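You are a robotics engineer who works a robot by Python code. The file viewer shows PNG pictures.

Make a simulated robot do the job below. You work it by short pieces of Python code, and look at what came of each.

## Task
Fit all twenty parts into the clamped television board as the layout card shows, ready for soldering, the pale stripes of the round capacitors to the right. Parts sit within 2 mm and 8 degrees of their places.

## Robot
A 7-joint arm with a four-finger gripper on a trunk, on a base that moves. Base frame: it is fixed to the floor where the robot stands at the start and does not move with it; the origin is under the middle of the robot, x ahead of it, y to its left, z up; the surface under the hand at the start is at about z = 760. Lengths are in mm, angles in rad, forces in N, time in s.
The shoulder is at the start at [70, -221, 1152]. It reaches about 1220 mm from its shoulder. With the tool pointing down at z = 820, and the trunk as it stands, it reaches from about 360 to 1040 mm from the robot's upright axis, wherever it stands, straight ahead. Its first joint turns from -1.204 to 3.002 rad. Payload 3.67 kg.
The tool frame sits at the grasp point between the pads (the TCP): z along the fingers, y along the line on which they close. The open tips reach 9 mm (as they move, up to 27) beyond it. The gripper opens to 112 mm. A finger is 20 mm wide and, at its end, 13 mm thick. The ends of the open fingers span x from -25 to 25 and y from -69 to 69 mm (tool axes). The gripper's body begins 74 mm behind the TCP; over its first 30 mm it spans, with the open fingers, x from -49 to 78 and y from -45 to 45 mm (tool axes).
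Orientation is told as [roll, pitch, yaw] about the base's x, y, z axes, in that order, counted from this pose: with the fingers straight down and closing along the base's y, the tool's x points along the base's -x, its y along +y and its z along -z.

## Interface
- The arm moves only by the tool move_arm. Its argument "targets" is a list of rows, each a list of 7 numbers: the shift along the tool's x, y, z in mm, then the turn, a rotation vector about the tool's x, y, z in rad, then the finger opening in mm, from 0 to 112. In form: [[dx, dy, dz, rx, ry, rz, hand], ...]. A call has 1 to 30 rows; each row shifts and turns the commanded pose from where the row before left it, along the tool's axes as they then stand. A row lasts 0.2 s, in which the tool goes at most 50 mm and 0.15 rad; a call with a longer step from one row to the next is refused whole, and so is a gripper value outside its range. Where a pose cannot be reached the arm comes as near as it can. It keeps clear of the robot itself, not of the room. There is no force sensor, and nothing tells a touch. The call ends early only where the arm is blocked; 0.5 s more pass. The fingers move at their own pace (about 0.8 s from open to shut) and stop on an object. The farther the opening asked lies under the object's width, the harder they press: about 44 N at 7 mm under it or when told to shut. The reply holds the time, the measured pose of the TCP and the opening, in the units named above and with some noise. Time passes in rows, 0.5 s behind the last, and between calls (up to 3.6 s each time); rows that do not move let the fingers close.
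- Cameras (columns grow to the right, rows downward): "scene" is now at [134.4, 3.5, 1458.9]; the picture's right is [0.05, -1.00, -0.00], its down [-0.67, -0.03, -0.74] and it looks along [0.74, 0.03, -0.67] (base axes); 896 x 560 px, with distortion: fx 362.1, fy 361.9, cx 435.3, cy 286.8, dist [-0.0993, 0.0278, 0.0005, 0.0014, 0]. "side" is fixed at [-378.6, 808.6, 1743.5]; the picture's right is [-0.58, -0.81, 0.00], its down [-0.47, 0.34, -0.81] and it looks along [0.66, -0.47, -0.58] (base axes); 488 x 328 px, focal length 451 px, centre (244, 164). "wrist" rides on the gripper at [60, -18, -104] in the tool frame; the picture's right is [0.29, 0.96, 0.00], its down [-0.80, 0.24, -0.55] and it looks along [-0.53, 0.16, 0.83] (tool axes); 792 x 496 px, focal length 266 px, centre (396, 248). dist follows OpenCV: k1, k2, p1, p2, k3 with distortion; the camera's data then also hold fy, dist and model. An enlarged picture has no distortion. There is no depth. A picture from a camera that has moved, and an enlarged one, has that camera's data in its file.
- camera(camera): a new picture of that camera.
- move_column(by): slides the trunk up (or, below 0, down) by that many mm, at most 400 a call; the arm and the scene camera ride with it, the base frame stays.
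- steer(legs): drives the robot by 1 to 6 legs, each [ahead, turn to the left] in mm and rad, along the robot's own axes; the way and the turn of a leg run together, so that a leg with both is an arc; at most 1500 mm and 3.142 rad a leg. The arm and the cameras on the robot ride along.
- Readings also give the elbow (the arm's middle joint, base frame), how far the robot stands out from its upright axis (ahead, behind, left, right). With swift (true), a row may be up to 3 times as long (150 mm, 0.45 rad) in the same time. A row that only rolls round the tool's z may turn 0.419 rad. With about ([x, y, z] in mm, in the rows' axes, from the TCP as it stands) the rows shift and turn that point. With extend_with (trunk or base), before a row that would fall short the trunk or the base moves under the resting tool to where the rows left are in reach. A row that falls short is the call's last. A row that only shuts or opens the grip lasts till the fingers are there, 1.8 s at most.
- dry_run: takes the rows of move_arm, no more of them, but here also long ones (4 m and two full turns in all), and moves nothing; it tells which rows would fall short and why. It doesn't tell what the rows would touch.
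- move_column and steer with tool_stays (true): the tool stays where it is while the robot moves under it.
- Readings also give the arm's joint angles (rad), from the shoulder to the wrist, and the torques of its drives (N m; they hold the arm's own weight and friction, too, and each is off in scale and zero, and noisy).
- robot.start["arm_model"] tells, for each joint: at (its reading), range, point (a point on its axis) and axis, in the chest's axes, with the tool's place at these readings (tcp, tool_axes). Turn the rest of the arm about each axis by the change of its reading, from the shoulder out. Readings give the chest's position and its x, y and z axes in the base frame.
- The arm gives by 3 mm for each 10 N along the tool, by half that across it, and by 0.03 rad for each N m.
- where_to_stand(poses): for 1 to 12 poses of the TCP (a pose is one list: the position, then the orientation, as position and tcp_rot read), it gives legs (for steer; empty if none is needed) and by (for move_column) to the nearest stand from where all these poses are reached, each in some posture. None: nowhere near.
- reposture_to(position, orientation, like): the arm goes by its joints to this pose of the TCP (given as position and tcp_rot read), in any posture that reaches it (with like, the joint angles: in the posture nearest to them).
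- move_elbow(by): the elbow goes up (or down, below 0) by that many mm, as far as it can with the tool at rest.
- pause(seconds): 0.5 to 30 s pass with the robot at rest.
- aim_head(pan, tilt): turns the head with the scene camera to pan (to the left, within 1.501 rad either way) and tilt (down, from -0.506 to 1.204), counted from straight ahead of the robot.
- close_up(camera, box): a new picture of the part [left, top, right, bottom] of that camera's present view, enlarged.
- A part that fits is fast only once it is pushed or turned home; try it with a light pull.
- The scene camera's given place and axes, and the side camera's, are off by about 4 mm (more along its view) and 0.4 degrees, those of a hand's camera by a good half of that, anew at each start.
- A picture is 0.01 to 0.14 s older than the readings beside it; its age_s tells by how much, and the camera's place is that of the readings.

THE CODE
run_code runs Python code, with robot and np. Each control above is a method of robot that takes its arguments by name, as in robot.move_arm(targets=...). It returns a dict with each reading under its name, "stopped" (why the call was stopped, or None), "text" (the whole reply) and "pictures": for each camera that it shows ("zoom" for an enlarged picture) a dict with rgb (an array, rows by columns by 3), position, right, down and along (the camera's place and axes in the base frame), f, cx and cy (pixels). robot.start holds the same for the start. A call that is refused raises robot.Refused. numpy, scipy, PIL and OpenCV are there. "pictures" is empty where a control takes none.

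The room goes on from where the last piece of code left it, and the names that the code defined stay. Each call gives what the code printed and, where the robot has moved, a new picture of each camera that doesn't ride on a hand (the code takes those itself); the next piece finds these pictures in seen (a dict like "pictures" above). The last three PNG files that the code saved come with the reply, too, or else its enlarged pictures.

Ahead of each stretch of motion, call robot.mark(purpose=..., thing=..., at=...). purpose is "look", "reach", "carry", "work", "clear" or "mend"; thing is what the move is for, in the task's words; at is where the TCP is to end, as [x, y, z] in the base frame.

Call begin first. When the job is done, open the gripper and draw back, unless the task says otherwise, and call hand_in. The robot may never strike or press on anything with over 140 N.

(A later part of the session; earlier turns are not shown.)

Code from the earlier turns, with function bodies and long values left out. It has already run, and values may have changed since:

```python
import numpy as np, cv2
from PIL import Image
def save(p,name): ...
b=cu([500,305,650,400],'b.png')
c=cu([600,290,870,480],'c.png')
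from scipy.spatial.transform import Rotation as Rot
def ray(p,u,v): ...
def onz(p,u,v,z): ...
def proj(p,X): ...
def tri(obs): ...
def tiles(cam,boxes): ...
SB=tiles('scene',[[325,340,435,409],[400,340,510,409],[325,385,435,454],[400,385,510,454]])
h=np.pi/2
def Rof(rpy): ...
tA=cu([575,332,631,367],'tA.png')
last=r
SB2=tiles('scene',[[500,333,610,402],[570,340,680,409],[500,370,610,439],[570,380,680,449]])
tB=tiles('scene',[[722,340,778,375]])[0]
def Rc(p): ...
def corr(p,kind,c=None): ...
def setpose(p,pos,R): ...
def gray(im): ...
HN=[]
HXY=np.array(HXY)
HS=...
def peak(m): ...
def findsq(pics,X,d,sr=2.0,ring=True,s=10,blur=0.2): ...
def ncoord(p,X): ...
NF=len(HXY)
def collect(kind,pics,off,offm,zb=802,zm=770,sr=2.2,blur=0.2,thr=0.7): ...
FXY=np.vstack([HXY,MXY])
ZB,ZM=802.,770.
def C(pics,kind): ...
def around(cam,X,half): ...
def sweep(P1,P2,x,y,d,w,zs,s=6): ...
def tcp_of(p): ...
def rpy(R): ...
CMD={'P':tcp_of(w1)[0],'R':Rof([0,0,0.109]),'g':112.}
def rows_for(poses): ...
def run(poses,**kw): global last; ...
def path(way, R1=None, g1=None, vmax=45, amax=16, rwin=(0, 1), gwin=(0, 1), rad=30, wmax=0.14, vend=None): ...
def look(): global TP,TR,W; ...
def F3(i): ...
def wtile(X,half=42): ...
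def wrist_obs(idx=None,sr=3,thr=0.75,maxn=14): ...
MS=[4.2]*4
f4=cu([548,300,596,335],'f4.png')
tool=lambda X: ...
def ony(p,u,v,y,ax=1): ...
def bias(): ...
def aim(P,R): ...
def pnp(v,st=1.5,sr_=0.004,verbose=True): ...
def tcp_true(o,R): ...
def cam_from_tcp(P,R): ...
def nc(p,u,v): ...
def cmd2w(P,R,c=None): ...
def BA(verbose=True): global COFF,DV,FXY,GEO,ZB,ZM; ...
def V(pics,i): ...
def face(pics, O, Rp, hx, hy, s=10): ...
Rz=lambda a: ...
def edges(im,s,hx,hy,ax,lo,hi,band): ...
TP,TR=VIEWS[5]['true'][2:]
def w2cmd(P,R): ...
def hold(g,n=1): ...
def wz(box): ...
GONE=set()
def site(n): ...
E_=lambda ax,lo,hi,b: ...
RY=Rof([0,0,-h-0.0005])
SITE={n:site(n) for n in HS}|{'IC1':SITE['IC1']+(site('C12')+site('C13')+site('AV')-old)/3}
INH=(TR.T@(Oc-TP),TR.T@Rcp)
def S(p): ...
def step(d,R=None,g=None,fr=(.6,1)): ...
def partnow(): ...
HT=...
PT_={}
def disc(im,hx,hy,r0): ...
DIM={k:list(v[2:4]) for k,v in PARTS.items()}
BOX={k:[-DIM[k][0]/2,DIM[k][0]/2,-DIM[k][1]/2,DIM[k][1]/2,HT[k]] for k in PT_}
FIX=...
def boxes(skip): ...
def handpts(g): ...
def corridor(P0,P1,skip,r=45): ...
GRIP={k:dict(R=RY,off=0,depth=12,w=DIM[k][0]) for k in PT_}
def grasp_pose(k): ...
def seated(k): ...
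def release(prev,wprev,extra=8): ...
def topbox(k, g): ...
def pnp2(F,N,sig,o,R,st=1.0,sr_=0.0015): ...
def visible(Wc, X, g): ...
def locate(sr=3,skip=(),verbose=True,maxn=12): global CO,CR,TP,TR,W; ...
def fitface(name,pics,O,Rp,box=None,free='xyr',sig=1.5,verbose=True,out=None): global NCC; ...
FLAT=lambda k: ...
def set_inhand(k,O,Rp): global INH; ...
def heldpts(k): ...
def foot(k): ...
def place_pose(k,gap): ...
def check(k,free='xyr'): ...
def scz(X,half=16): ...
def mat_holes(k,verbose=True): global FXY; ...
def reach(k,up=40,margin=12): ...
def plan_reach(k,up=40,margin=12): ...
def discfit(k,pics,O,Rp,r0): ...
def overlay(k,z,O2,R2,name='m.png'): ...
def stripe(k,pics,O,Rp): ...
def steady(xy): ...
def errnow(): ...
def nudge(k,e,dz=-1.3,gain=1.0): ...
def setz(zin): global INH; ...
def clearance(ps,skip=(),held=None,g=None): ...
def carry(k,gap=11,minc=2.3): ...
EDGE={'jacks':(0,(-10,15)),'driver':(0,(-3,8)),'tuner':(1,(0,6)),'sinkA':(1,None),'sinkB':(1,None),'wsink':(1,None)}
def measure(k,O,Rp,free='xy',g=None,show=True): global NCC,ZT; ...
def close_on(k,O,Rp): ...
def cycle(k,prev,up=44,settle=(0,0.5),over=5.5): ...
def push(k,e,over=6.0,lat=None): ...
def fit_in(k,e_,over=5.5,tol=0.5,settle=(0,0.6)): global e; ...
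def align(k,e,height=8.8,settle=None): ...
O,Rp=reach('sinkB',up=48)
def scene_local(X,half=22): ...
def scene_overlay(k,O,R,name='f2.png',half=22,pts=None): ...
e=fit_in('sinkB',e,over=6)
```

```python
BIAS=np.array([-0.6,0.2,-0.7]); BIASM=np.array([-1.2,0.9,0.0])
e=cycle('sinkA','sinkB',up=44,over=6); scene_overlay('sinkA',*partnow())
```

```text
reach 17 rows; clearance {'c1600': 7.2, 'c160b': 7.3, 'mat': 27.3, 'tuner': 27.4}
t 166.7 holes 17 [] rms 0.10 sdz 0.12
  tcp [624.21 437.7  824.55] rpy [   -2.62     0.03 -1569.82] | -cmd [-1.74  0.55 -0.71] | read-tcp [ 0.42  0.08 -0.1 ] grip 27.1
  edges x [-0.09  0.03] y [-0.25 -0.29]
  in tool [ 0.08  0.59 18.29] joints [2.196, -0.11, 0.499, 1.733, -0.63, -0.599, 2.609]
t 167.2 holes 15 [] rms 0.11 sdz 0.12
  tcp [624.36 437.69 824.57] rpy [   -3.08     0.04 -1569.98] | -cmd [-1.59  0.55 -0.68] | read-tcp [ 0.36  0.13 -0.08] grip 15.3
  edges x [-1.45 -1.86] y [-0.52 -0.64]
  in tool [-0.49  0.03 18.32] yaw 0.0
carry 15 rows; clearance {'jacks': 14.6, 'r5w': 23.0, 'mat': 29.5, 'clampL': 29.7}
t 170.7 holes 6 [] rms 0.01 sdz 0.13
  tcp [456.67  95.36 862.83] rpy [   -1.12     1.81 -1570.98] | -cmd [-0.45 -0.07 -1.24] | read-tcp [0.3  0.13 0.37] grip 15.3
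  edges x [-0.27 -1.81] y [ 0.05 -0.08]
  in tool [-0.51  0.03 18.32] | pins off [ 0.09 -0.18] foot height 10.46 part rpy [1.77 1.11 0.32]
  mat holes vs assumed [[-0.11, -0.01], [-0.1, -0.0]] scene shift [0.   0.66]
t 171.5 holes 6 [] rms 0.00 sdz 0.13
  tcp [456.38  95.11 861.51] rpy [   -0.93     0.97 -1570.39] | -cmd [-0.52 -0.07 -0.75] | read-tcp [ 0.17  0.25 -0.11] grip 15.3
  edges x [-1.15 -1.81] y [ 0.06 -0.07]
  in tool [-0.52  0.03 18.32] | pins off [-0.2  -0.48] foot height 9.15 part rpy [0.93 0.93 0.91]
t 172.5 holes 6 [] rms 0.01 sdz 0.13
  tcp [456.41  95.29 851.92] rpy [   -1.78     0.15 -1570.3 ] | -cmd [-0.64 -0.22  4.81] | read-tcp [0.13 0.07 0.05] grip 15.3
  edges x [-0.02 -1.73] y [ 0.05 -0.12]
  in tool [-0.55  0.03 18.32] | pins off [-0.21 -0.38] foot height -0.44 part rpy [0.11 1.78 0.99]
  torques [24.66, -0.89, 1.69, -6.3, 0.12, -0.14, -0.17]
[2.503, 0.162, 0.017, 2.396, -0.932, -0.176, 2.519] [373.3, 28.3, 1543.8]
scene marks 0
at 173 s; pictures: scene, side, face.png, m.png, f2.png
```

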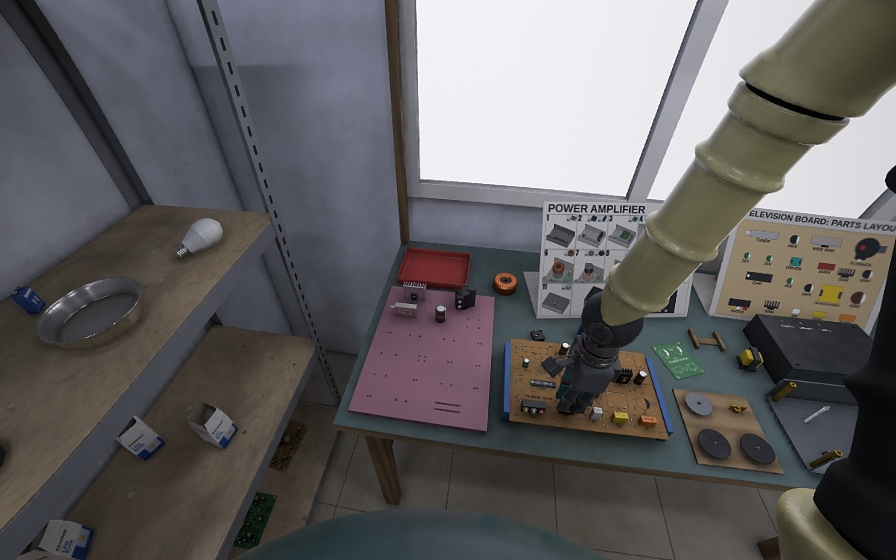

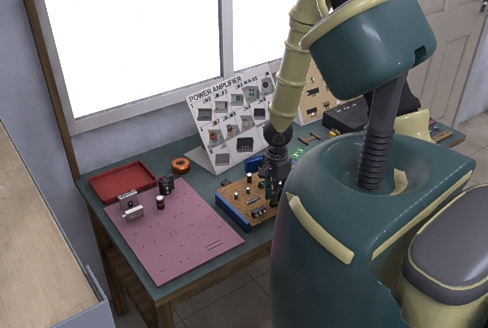

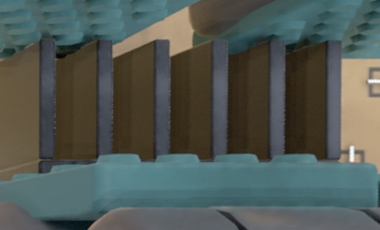

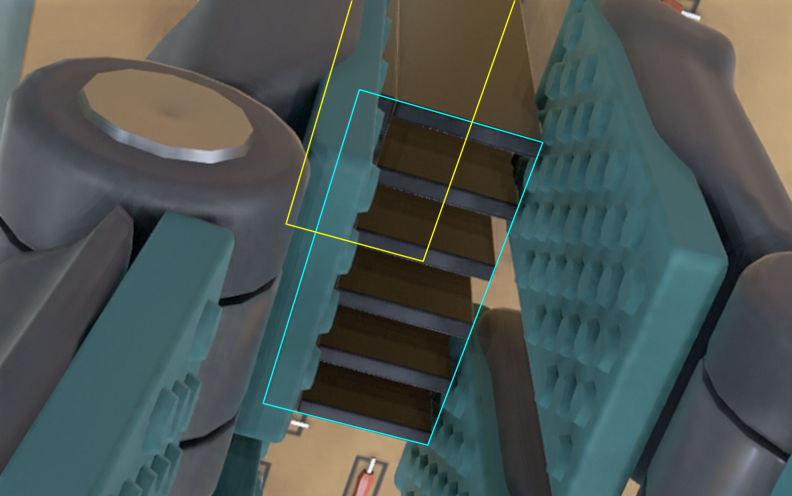

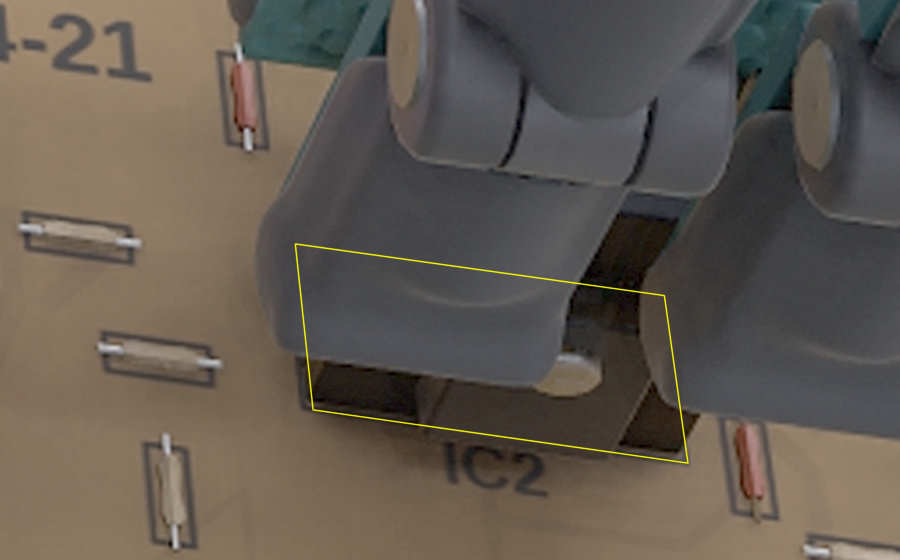

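```python
LAB=[(305,207),(550,222),(796,205),(1105,280),(208,393),(394,394),(612,405),(858,404),(1021,437),(1175,439),(354,571),(612,563),(778,612),(961,677),(1174,663),(222,652),(272,652),(312,652),(368,652),(408,652),(255,812),(524,788),(738,815),(929,815),(1150,818)]
Aff=np.linalg.lstsq(np.c_[HXY,np.ones(NF)],FXY[:NF],rcond=None)[0]
LABX=[np.r_[np.array([650-r_/4,230-c_/4,1])@Aff,ZB] for c_,r_ in LAB]
VSA,VSB=V(SB,0),V(SB2,1)
LABT=[(gray(face(VSA,X,np.eye(3),2.6,5.5)[0])+gray(face(VSB,X,np.eye(3),2.6,5.5)[0]))/2 for X in LABX]
def findlab(pics,j,sr=2.5):
    im,v=face(pics,LABX[j],np.eye(3),2.6+sr,5.5+sr)
    if not v[12:-12,12:-12].all(): return None
    pk=peak(cv2.matchTemplate(cv2.GaussianBlur(gray(im),(0,0),1),LABT[j],cv2.TM_CCOEFF_NORMED))
    if pk is None: return None
    return LABX[j]-np.array([pk[0]/10-sr,pk[1]/10-sr,0]),pk[2]
def locate(sr=3,skip=(),verbose=True,maxn=16):
    global TP,TR,CO,CR,W
    W0=robot.camera(camera='wrist')['pictures']['wrist']
    Pc,Rc_=cmd2w(CMD['P'],CMD['R']); Pr,Rr=tcp_of(W0); Pm=(Pr+np.array(last['position']))/2
    P0=Pc*.5+Pm*.5
    if abs(Pc[2]-Pm[2])>2.5: P0[2]=Pm[2]
    R0=Rot.from_matrix([Rc_,Rr,Rof(last['tcp_rot'])]).mean().as_matrix()
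    nom=cam_from_tcp(P0,R0); W=setpose(W0,nom['position'],Rc(nom)); Wc=corr(W,'wrist')
    F=[];N=[];sg=[];T=[];used=[];nl=0
    def tile(X,m=50):
        ok=[t for t in T if (lambda uv:m<uv[0]<792-m and m<uv[1]<496-m)(proj(t,X)[0])]
        if not ok and len(T)<maxn: T.append(setpose(wtile(X,55),Wc['position'],Rc(Wc))); ok=T[-1:]
        return ok[:1]
    cand=[(np.linalg.norm(F3(i)-Wc['position']),'h',i) for i in range(len(FXY)) if i not in GONE]+[(np.linalg.norm(X-Wc['position']),'l',j) for j,X in enumerate(LABX)]
    for dist,kind,i in sorted(cand):
        X=F3(i) if kind=='h' else LABX[i]
        if dist>300 or not visible(Wc,X,0): continue
        ok=tile(X,50 if kind=='h' else 80)
        if not ok: continue
        if kind=='h':
            f=findsq(ok,X,HS[HN[i]] if i<NF else MS[i-NF],sr=sr,ring=i<NF,blur=0.12)
            if f and f[1]>(0.75 if i<NF else 0.88): F.append(X);N.append(ncoord(Wc,f[0]));sg.append(.05 if i<NF else .15)
        else:
            f=findlab(ok,i)
            if f and f[1]>0.85: F.append(X);N.append(ncoord(Wc,f[0]));sg.append(.07);nl+=1
    if len(F)>=2: CO,CR,rms,sd=pnp2(np.array(F),np.array(N),np.array(sg),Wc['position'],Rc(Wc),sr_=.002)
    else: CO,CR,rms,sd=Wc['position'],Rc(Wc),0,np.ones(6)
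    TP,TR=tcp_true(CO,CR); W=setpose(W0,CO,CR)
    if verbose: print(f"t {last['time_s']} holes {len(F)-nl} labels {nl} rms {rms:.2f} sdz {sd[2]:.2f}\n  tcp",TP,'rpy',rpy(TR)*1000,'| -cmd',TP-Pc,'| read-tcp',Pm-TP,'grip',last['grip_width'])
locate(); e=check('sinkA')
release('sinkA',last['grip_width']); seated('sinkA')
O,Rp=reach('tuner',up=44); Image.open('m.png').save('m0.png')
assert np.linalg.norm(O-PT_['tuner'])<1.2
close_on('tuner',O,Rp)
```

```text
t 172.5 holes 6 labels 12 rms 0.01 sdz 0.10
  tcp [456.36  95.22 851.92] rpy [   -1.49     0.53 -1569.88] | -cmd [-0.69 -0.3   4.8 ] | read-tcp [0.18 0.14 0.06] grip 15.3
  edges x [-0.01 -1.73] y [ 0.06 -0.08]
  in tool [-0.56  0.03 18.32] | pins off [-0.25 -0.45] foot height -0.45 part rpy [0.49 1.49 1.42]
reach 16 rows; clearance {'wsink': 21.0, 'jacks': 21.1, 'r5w': 21.5, 'mat': 22.6}
t 177.0 holes 16 labels 0 rms 0.10 sdz 0.25
  tcp [686.92 472.84 819.37] rpy [   -1.56     6.49 -1569.95] | -cmd [-1.98  0.7  -1.18] | read-tcp [ 0.29 -0.18  0.67] grip 26.5
  edges x [1.28 0.24] y [-0.45  0.13]
  in tool [-0.03  0.8  10.82] joints [2.096, -0.115, 0.531, 1.524, -0.625, -0.716, 2.552]
t 177.6 holes 16 labels 0 rms 0.10 sdz 0.25
  tcp [688.27 472.49 819.99] rpy [   -1.83     6.4  -1569.96] | -cmd [-1.38  0.35 -0.56] | read-tcp [0.78 1.23 1.02] grip 15.2
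  edges x [-0.2   1.73] y [-0.75  0.22]
  in tool [ 0.32  0.03 11.44] yaw 0.0
at 178 s; pictures: scene, side, m0.png, face.png, m.png
```

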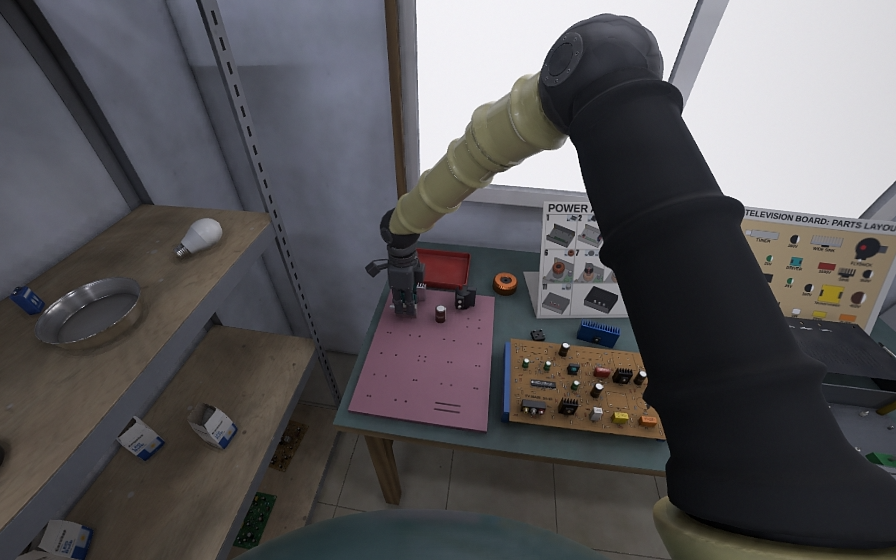

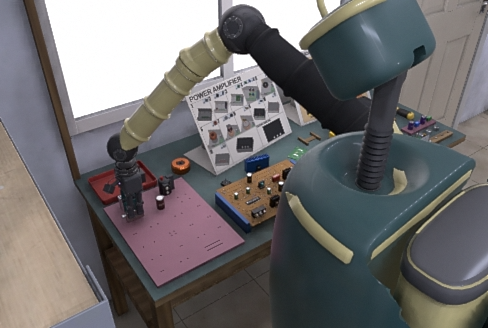

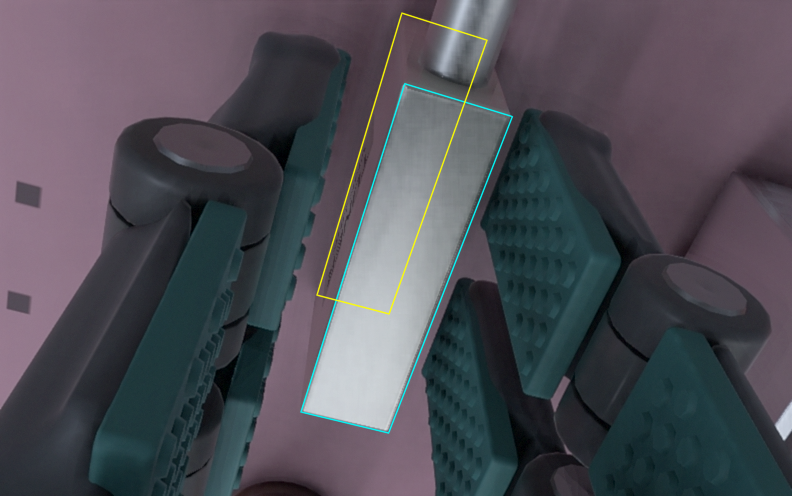

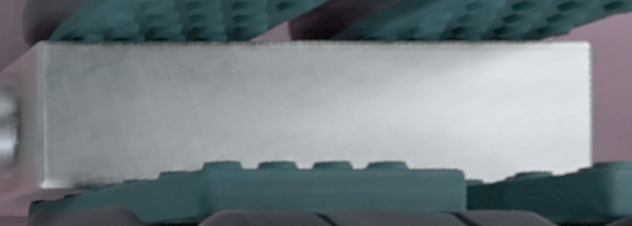

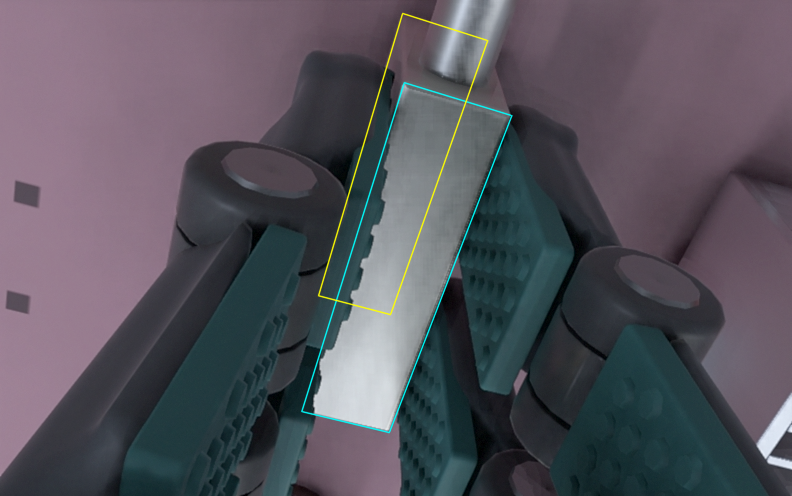

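```python
INH=(INH[0]+[-0.15,0,0],INH[1]); setz(11.9); INH=(np.r_[INH[0][0],0.03,INH[0][2]],INH[1])
carry('tuner'); mat_holes('tuner'); O,Rp=measure('tuner',*partnow()); e=foot('tuner')-SITE['TU1']; print(e)
DIM['tuner']=[15,56]; scene_overlay('tuner',*partnow(),half=26)
```

```text
in tool [-0.08  0.11 11.9 ]
carry 14 rows; clearance {'clampL': 17.1, 'c400': 20.9, 'mat': 24.8, 'c25a': 25.3}
t 180.7 holes 1 labels 8 rms 0.03 sdz 0.22
  tcp [603.38 150.2  859.42] rpy [   -0.97     7.76 -1570.54] | -cmd [ 0.2  -0.73 -0.52] | read-tcp [-0.11  0.68 -0.26] grip 15.2
  mat holes vs assumed [[0.17, -0.19], [0.18, -0.21]] scene shift [-0.13  0.57]
  edges x [-0.1  1.8] y [-0.07  0.29]
[ 0.75 -0.85  7.18]
scene marks 2
at 181 s; pictures: scene, side, face.png, m.png, f2.png
```

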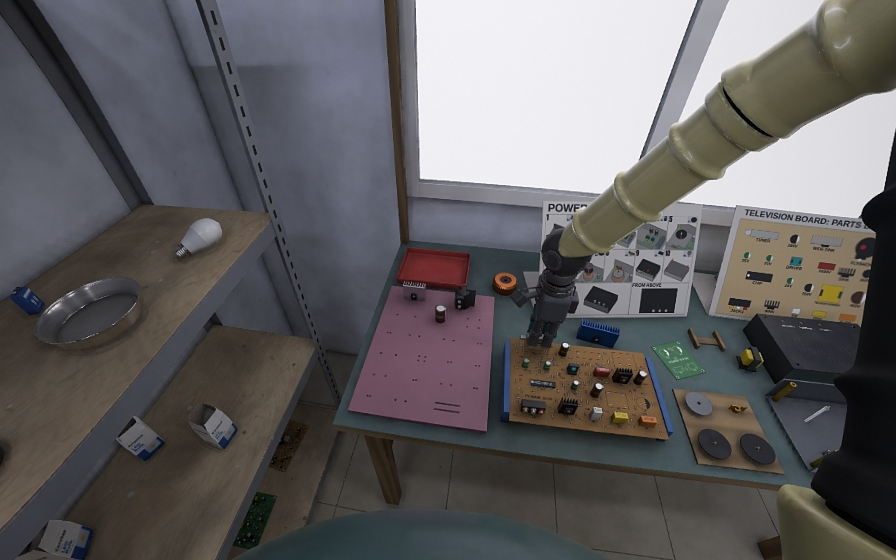

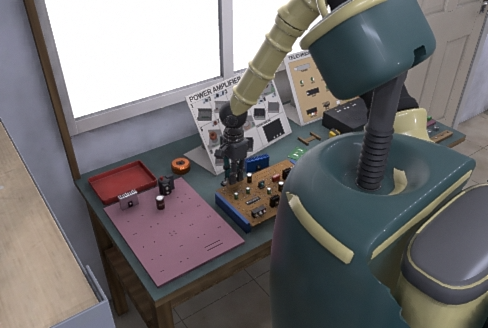

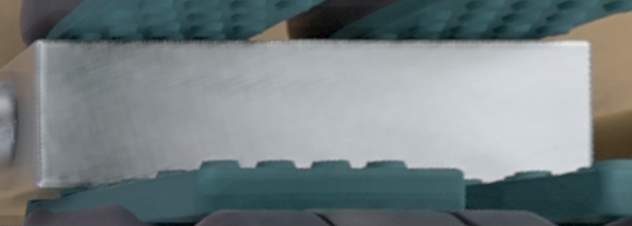

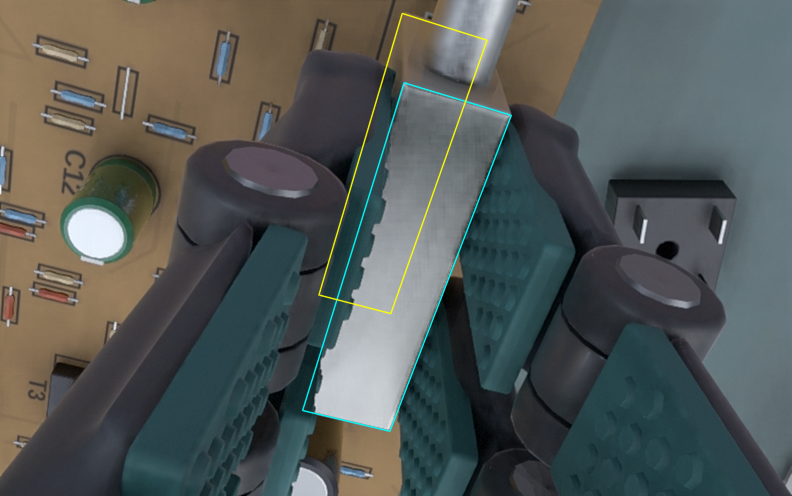

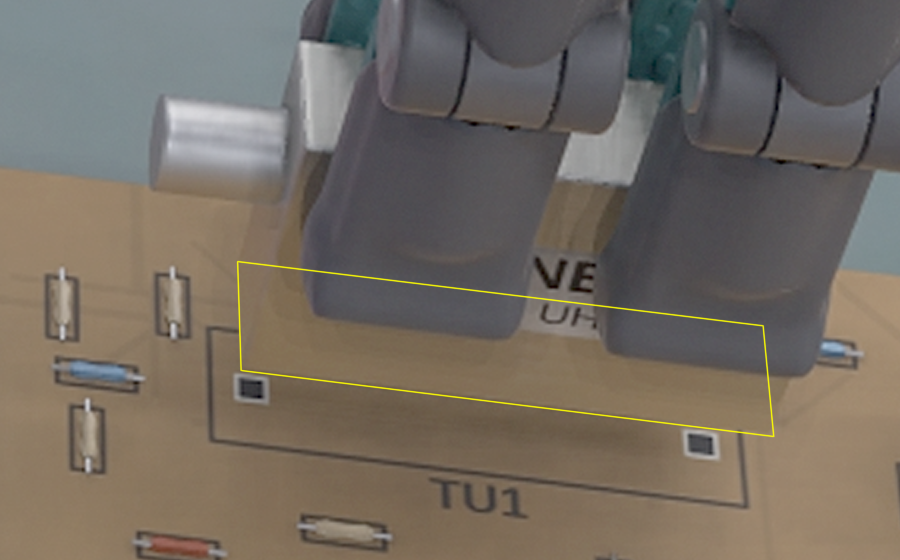

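```python
DIM['tuner']=[14.7,55.3]
e=check('tuner'); e=fit_in('tuner',e,over=6); scene_overlay('tuner',*partnow(),half=26)
```

```text
edges x [-0.1  1.8] y [-0.07  0.29]
  in tool [ 0.04  0.03 11.9 ] | pins off [ 0.75 -0.74] foot height 11.18 part rpy [1.36 0.97 0.76]
t 181.4 holes 1 labels 8 rms 0.02 sdz 0.22
  tcp [602.62 150.93 857.21] rpy [   -0.92     7.49 -1570.16] | -cmd [ 0.06  0.13 -0.35] | read-tcp [0.5  0.02 0.53] grip 15.2
  edges x [-0.1   1.79] y [-0.19  0.14]
  in tool [ 0.01  0.03 11.9 ] | pins off [-0.01 -0.05] foot height 8.97 part rpy [1.08 0.92 1.14]
t 182.7 holes 0 labels 7 rms 0.01 sdz 0.24
  tcp [602.53 151.   848.22] rpy [    1.85     7.42 -1570.97] | -cmd [-0.04  0.18  5.64] | read-tcp [-0.02 -0.    0.28] grip 15.2
  edges x [-0.07  1.8 ] y [-0.16  0.14]
  in tool [ 0.    0.03 11.9 ] | pins off [0.05 0.01] foot height -0.01 part rpy [ 1.02 -1.85  0.31]
  torques [29.68, -4.23, 4.1, -7.19, 0.04, -0.36, -0.23]
scene marks 0
at 183 s; pictures: scene, side, face.png, m.png, f2.png
```

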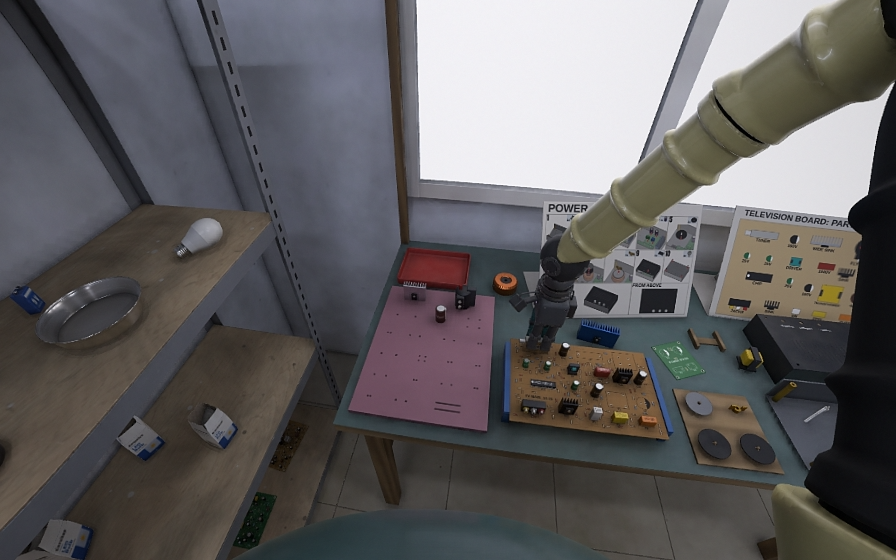

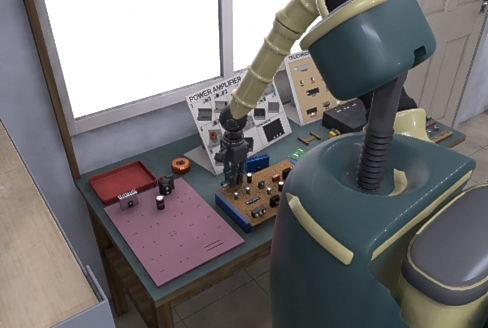

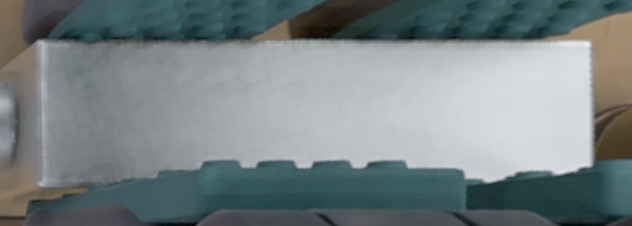

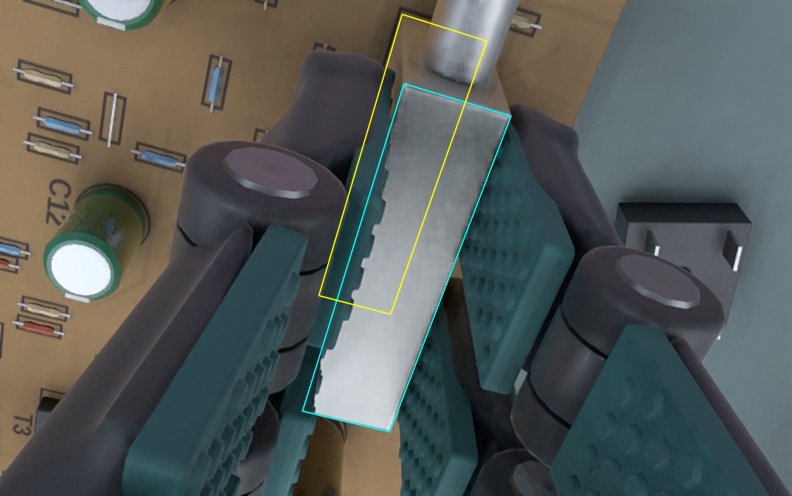

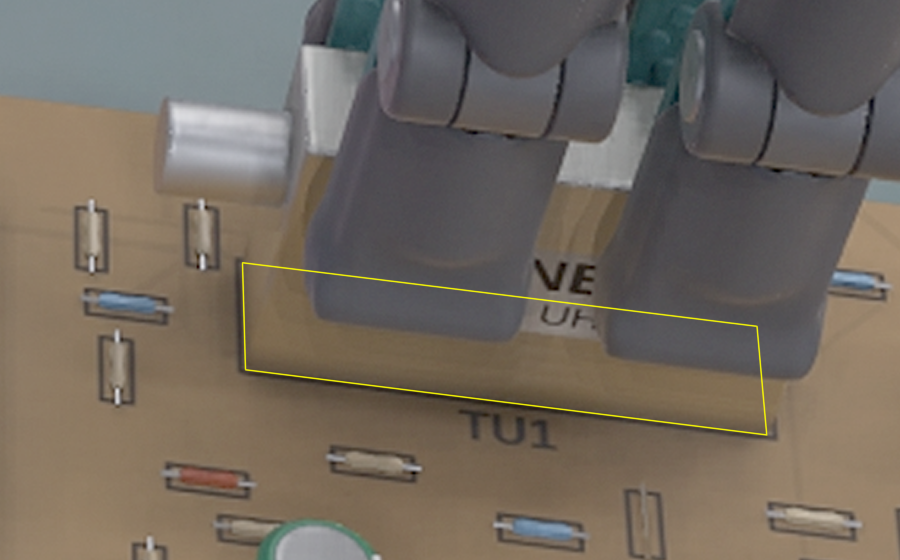

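```python
TA,TB=V([tA],0)[0],V([tB],1)[0]
cor=[tri([(TA,*a_),(TB,*b_)]) for a_,b_ in [((444,113),(462,117)),((534,126),(562,139)),((567,331),(646,339)),((471,316),(543,317))]]
for c_ in cor: print(c_[0],np.round(c_[1],2))
K=np.array([c_[0] for c_ in cor]); Ot=K.mean(0); ax=(K[0]+K[1]-K[2]-K[3])/2; print('centre',Ot,'len',np.linalg.norm(ax),'yaw',np.arctan2(ax[1],ax[0]),'thick',np.linalg.norm((K[0]+K[3]-K[1]-K[2])/2))
yt=np.arctan2(ax[1],ax[0]); loc=lambda X:Rz(yt).T@(X-Ot)
for nm,a_,b_ in [('base far-left',(302,258),(248,250)),('base near-left',(325,440),(311,424)),('base near-right',(555,478),(563,484)),('base near-left low',(316,455),(296,441)),('coil near-left top',(388,296),(433,289)),('coil far-left top',(376,168),(387,164))]:
    X,er=tri([(TA,*a_),(TB,*b_)]); print(nm,X,loc(X),np.round(er,2))
for b_ in [(297,451),(490,498),(243,312)]: print('pin tip',loc(onz(TB,*b_,759)))
CA=V([c],0)[0] if isinstance(c,dict) else None
bA=V([b],0)[0]
print('cover foot',onz(bA,620,93,759),onz(bA,735,380,759))
cc=V([seen['scene']],6)[0]
tN=S(tiles('scene',[[722,340,778,375]])[0]); save(tN,'tN.png')
big=S(tiles('scene',[[680,305,840,405]])[0]); save(big,'big.png')
```

```text
[ 679.71 -371.46  808.18] [0.06 0.06]
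[ 677.11 -384.99  808.67] [0.08 0.08]
[ 636.51 -377.8   807.97] [0.06 0.06]
[ 638.17 -363.31  808.51] [0.03 0.03]
centre [ 657.88 -374.39  808.33] len 41.78344796721539 yaw -0.18455070470400559 thick 14.168093443822972
base far-left [ 679.39 -360.14  769.51] [ 18.53  17.96 -38.83] [0.02 0.02]
base near-left [ 643.19 -354.05  768.67] [-18.17  17.3  -39.67] [0.32 0.32]
base near-right [ 637.13 -389.09  768.89] [-17.7  -18.26 -39.44] [0.13 0.13]
base near-left low [ 642.79 -353.76  764.67] [-18.61  17.52 -43.66] [0.09 0.09]
coil near-left top [ 646.43 -354.68  802.43] [-14.87  17.28  -5.9 ] [0.13 0.13]
coil far-left top [ 672.94 -360.52  801.91] [12.26 16.4  -6.43] [0.15 0.15]
pin tip [-15.14  13.56 -49.33]
pin tip [-14.98 -14.08 -49.33]
pin tip [ 14.22  14.28 -49.33]
cover foot [ 781.3  -425.04  759.  ] [ 625.67 -424.06  759.  ]
at 183 s; pictures: tN.png, big.png
```

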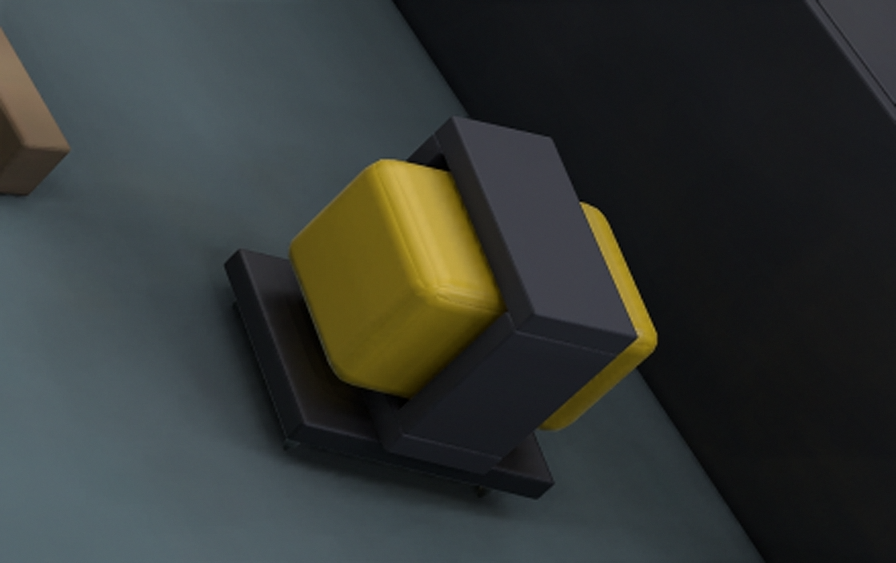

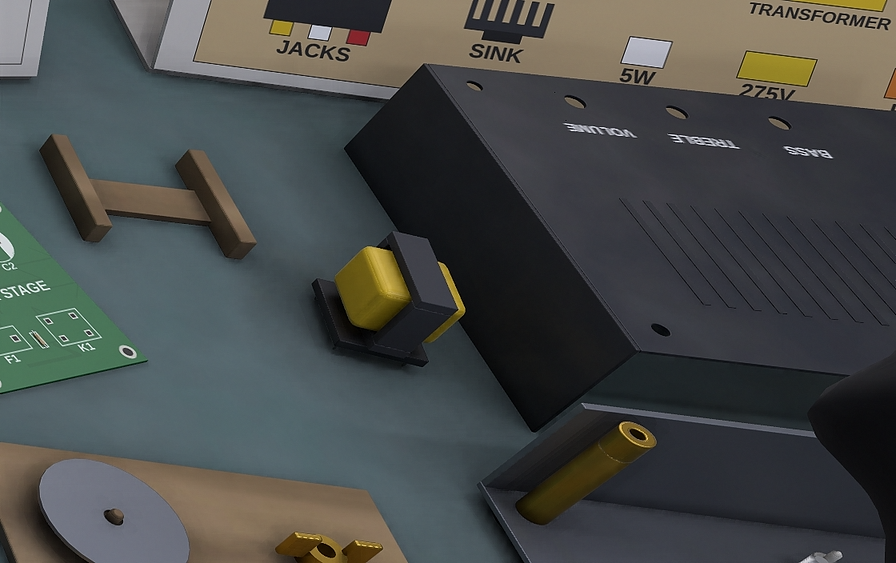

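```python
ft=onz(big,535,431,759); o_,d_=ray(big,637,350); zc=(o_+d_*(ft[1]-o_[1])/d_[1]); print('cover corner',ft,zc)
FIX['cover']=[622,785,-660,-423,zc[2]]; FIX['case']=[430,600,-660,-385,825]; FIX['stand']=[690,745,-350,-260,780]
DIM['trafo']=[14.2,41.9]; HT['trafo']=43.4; PT_['trafo']=Ot.copy(); EDGE['trafo']=(1,(-2,6)); BOX['trafo']=[-18.5,18.5,-21,21,43.4]
GRIP['trafo']=dict(R=RY,off=0,depth=16,w=36); RPT=Rz(yt+h)
release('tuner',last['grip_width']); seated('tuner')
Rg=Rof([0,0,yt]); Pg=Ot+[0,0,27-16]; P1,R1=w2cmd(Pg+[0,0,26],Rg); P=CMD['P']
zt=max(corridor(P,P1,())+27+18,P[2]+44)
ps=path([np.r_[P[:2],zt],np.r_[P1[:2],zt],P1],R1,47,rad=26,rwin=(.1,.9),gwin=(.2,.7),amax=13)
print(len(ps),zt,clearance(ps,skip=('tuner',))); t=robot.dry_run(targets=rows_for(ps))['text']; print(t); assert t.startswith('every')
robot.mark(purpose='reach',thing='transformer',at=Pg.tolist())
run(ps); locate(); save(W,'w.png'); O,Rp=measure('trafo',Ot,RPT); print(last['joint angles'],last['elbow'])
```

```text
cover corner [ 612.07 -426.2   759.  ] [ 612.33 -426.2   823.15]
18 891.2869949496163 {'cover': 8.1, 'c25a': 17.3, 'c25c': 17.4, 'board': 24.4}
every row is in reach
t 187.7 holes 0 labels 0 rms 0.00 sdz 1.00
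  tcp [ 658.15 -373.95  846.13] rpy [   0.31    2.37 -182.45] | -cmd [0.27 0.44 0.8 ] | read-tcp [0.27 0.44 0.8 ] grip 47.3
  edges x [-0.1  -0.48] y [1.18 1.26]
[2.519, 1.148, 0.086, 1.543, -1.166, -1.04, 0.305] [233.4, -380.2, 1307.5]
at 188 s; pictures: scene, side, w.png, face.png, m.png
```

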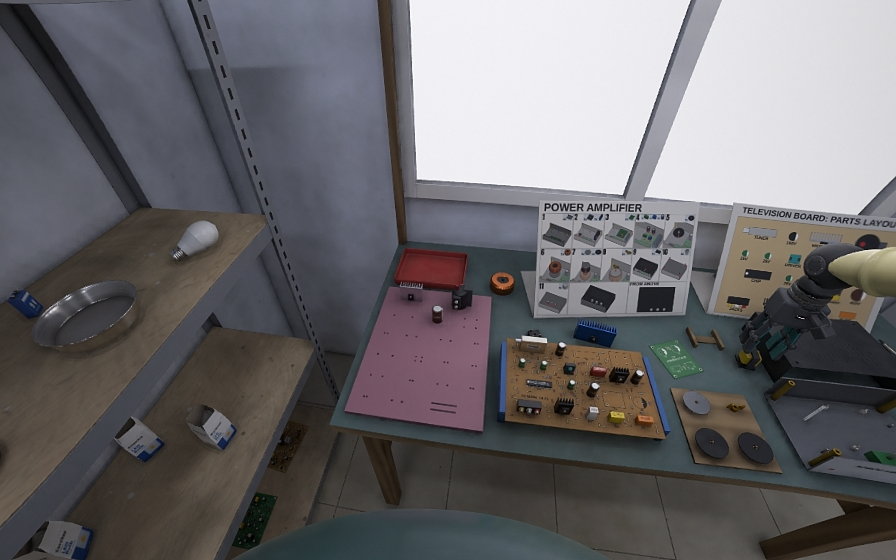

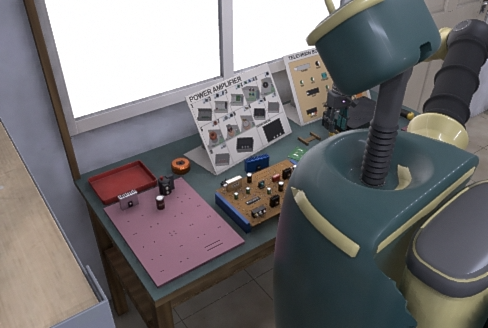

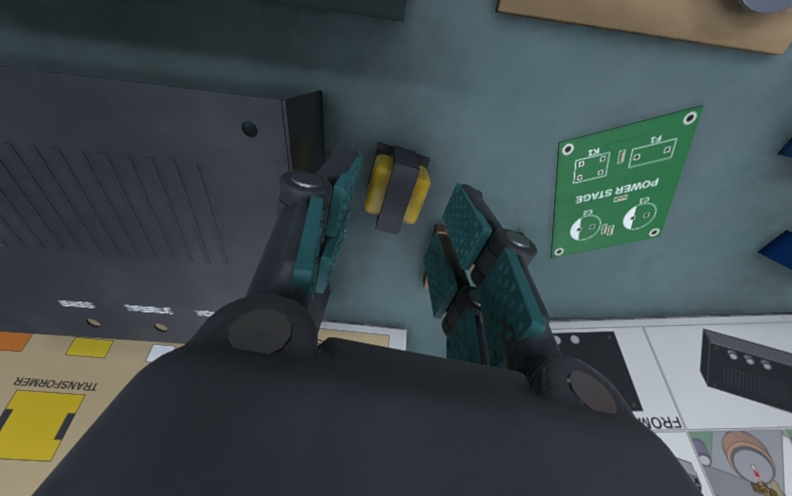

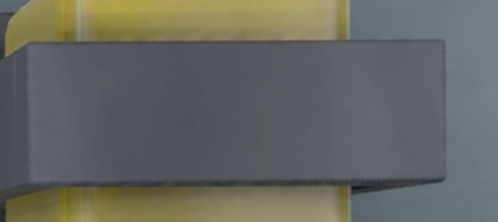

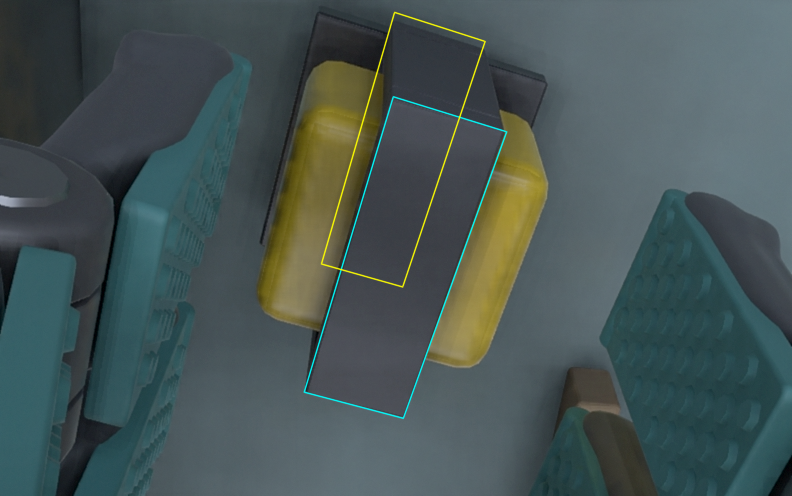

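```python
print(last['text']); p=seen['scene']; print(p['position'],p['right']*1000,p['along']*1000,'| before',f4['position'],f4['right']*1000,f4['along']*1000)
print(TR.T@(O-TP))
```

```text
time_s: 187.7
position: [659.9, -373.6, 847.1]
tcp_rot: [0.0, 0.003, -0.182]
grip_width: 47.3
joint angles: [2.519, 1.148, 0.086, 1.543, -1.166, -1.04, 0.305]
joint torques: [27.79, -31.17, 15.24, -10.46, -0.09, -0.22, -0.1]
elbow: [233.4, -380.2, 1307.5]
joints allow a turn about the tool's z of: [4.189, -3.316]
trunk travel left (down, up): [-600.0, 240.0]
robot x, y, heading: [-60.8, 286.8, 0.107]
stands out: [699.0, 280.0, 300.0, 812.0]
chest position: [-61.1, 275.4, 1153.6]
chest axes: [[0.9943, 0.107, -0.0005], [-0.107, 0.9942, 0.0102], [0.0016, -0.0101, 0.9999]]
head pan, tilt: [0.045, 0.74]
[  73.8  290.2 1460.7] [ 152.4 -988.3  -10.2] [ 729.1  119.4 -673.9] | before [  71.9  304.6 1458.9] [ 152.4 -988.3   -0.3] [ 730.   112.8 -674.1]
[ 1.32 -0.49 37.8 ]
at 188 s; pictures: none, as the robot has not moved
```

```python
d=TR@np.array([0.8,-0.75,37.8-11]); P=CMD['P'].copy()
ps=[(P+d*f,CMD['R'],47) for f in ([.8,.8,.25],[1,1,.65],[1,1,.92],[1,1,1])]
print(clearance(ps)); run(ps+[(P+d,CMD['R'],28)]); locate()
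O0=TP+TR@np.array([0.5,0.03,TP[2]-Ot[2]]); O,Rp=measure('trafo',O0,TR@RY.T); print(TR.T@(O-TP)); save(W,'w.png')
```

```text
{'cover': 5.0, 'stand': 11.7, 'case': 24.9, 'wsink': 99.0}
t 190.1 holes 0 labels 0 rms 0.00 sdz 1.00
  tcp [ 657.03 -374.57  818.04] rpy [  -0.74    2.78 -183.3 ] | -cmd [ 0.12  0.4  -0.5 ] | read-tcp [ 0.12  0.4  -0.5 ] grip 34.0
  edges x [ 0.29 -0.4 ] y [-0.89 -1.61]
[0.5  0.03 9.7 ]
at 190 s; pictures: scene, side, face.png, m.png, w.png
```

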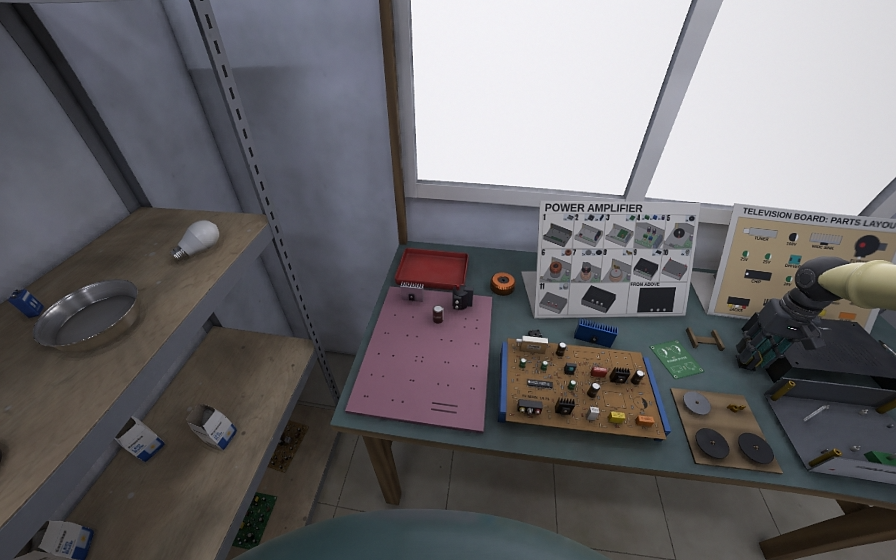

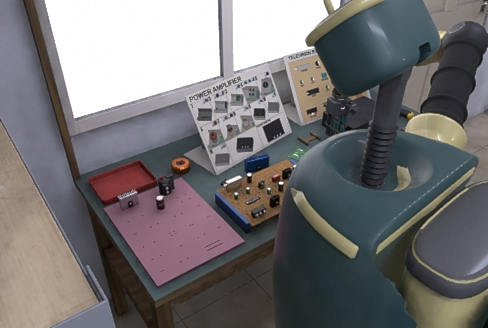

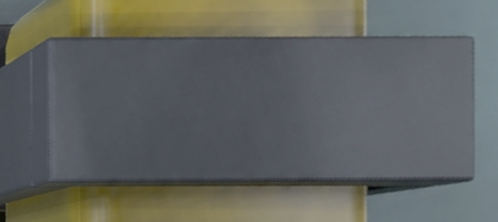

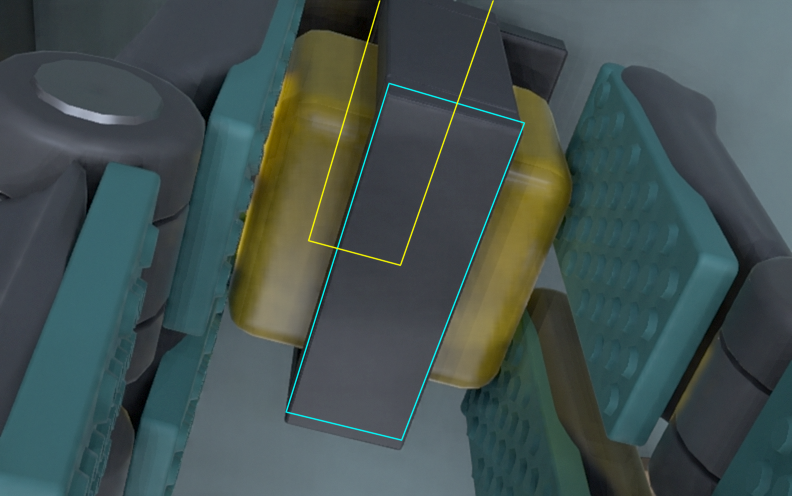

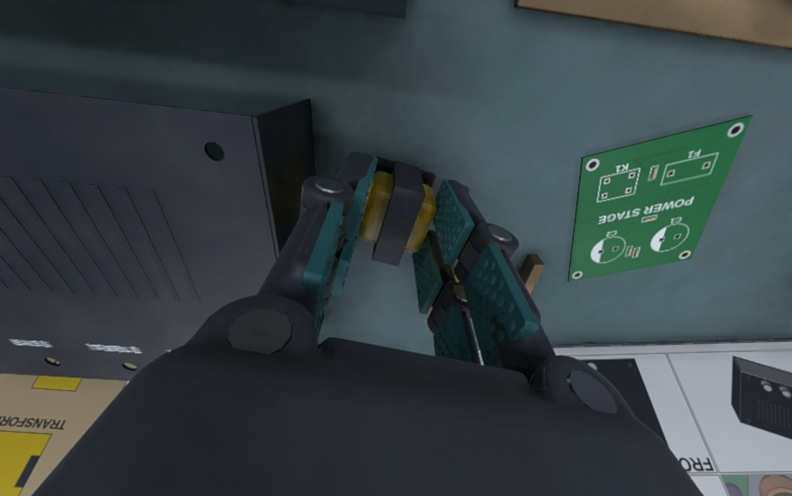

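```python
INH=(np.array([-0.75,0.03,9.7]),RY.T.copy()); setz(8.2); INH=(np.r_[INH[0][0],0.03,8.2],RY.T.copy())
O,Rp=measure('trafo',*partnow()); print(TR.T@(O-TP)); INH=(TR.T@(O-TP),RY.T.copy())
BIAS=np.array([-0.5,0.7,-0.5])
carry('trafo',gap=12); e=check('trafo'); Image.open('m.png').save('m0.png')
base=[(-18,18.3,-39.3),(-18,-18.3,-39.3),(-18,-18.3,-43.4),(-18,18.3,-43.4),(-18,18.3,-39.3),(18,18.3,-39.3),(18,18.3,-43.4),(-18,18.3,-43.4),(-14,15,-43.4),(-14,15,-49.4)]
scene_overlay('trafo',*partnow(),pts=base,half=26); save(W,'w.png')
```

```text
in tool [ 0.08 -0.22  8.2 ]
  edges x [-0.04 -0.56] y [ 0.09 -0.06]
[0.1  0.03 8.2 ]
carry 20 rows; clearance {'sinkB': 6.8, 'cover': 11.2, 'stand': 13.6, 'c160c': 16.3}
t 195.1 holes 3 labels 5 rms 0.01 sdz 0.19
  tcp [495.75 -14.94 862.02] rpy [   -1.58     3.24 -1573.96] | -cmd [-0.25  0.74 -0.82] | read-tcp [0.7  0.48 0.12] grip 34.0
  edges x [-0.04 -0.56] y [-0.05 -0.11]
  in tool [0.03 0.03 8.2 ] | pins off [0.17 0.14] foot height 11.68 part rpy [ 3.24  1.58 -2.66]
scene marks 4
at 195 s; pictures: scene, side, m0.png, f2.png, w.png
```

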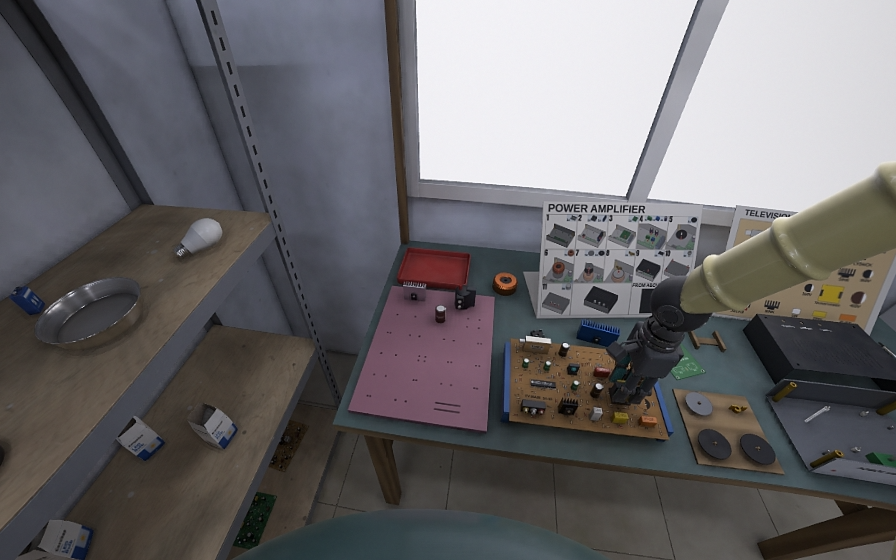

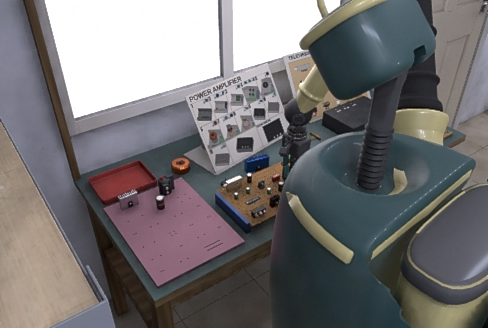

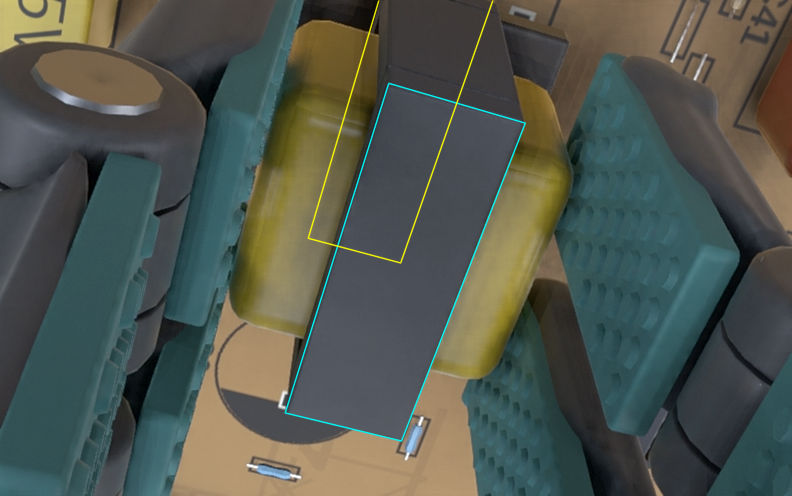

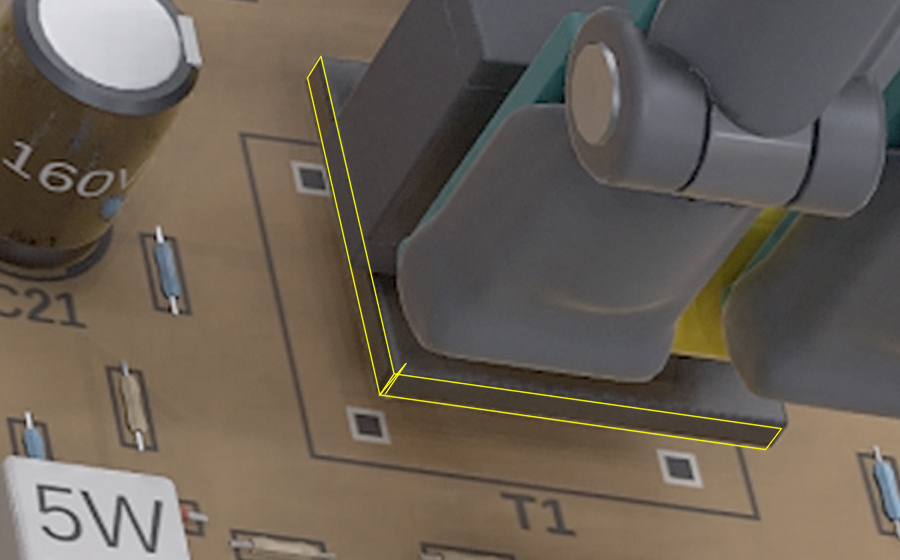

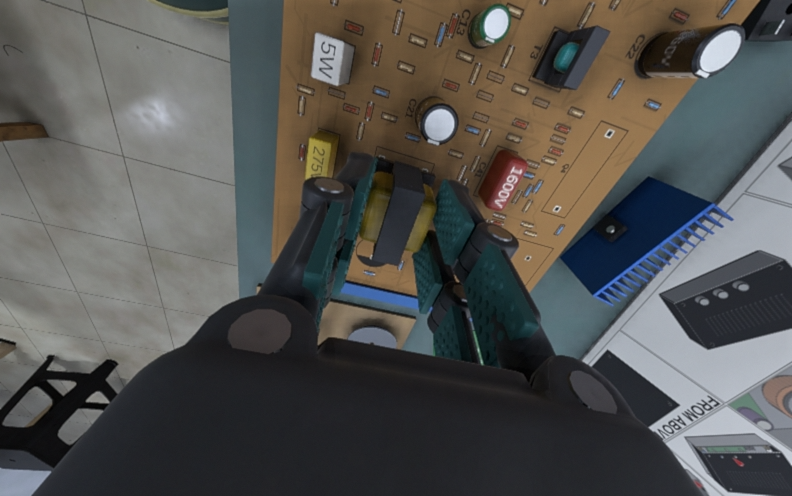

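```python
O,R=partnow(); t,n=scene_local(O-R[:,2]*30,22); print(n)
def crop(p,X,r=40,s=5,gm=.5):
    u,v=proj(p,X)[0]; M=np.array([[s,0,r*s-(u-.5)*s-.5],[0,s,r*s-(v-.5)*s-.5]]); im=cv2.warpAffine((255*(p['rgb']/255.)**gm).astype(np.uint8),M,(2*r*s,2*r*s),flags=cv2.INTER_CUBIC)
    cv2.drawMarker(im,(r*s,r*s),(255,255,0),cv2.MARKER_CROSS,14,1); return im,(u,v)
zz=wz([360,140,470,210])
Ps=[(18,18.3,-39.3),(-7.1,20.95,0),(-18,-18.3,-39.3),(-18,18.3,-43.4)]
top=[crop(t,O+R@np.array(q))[0] for q in Ps]; bot=[crop(zz,O+R@np.array(q))[0] for q in Ps[:2]+[(7.1,20.95,0),(7.1,20.95,-39.3)]]
Image.fromarray(np.vstack([np.hstack(top),np.hstack(bot)])).save('f1.png'); print(t['f']/np.linalg.norm(O-t['position'])*5,zz['f']/150*5)
```

```text
4
25.94015331198876 62.830000000000005
at 195 s; pictures: f1.png
```

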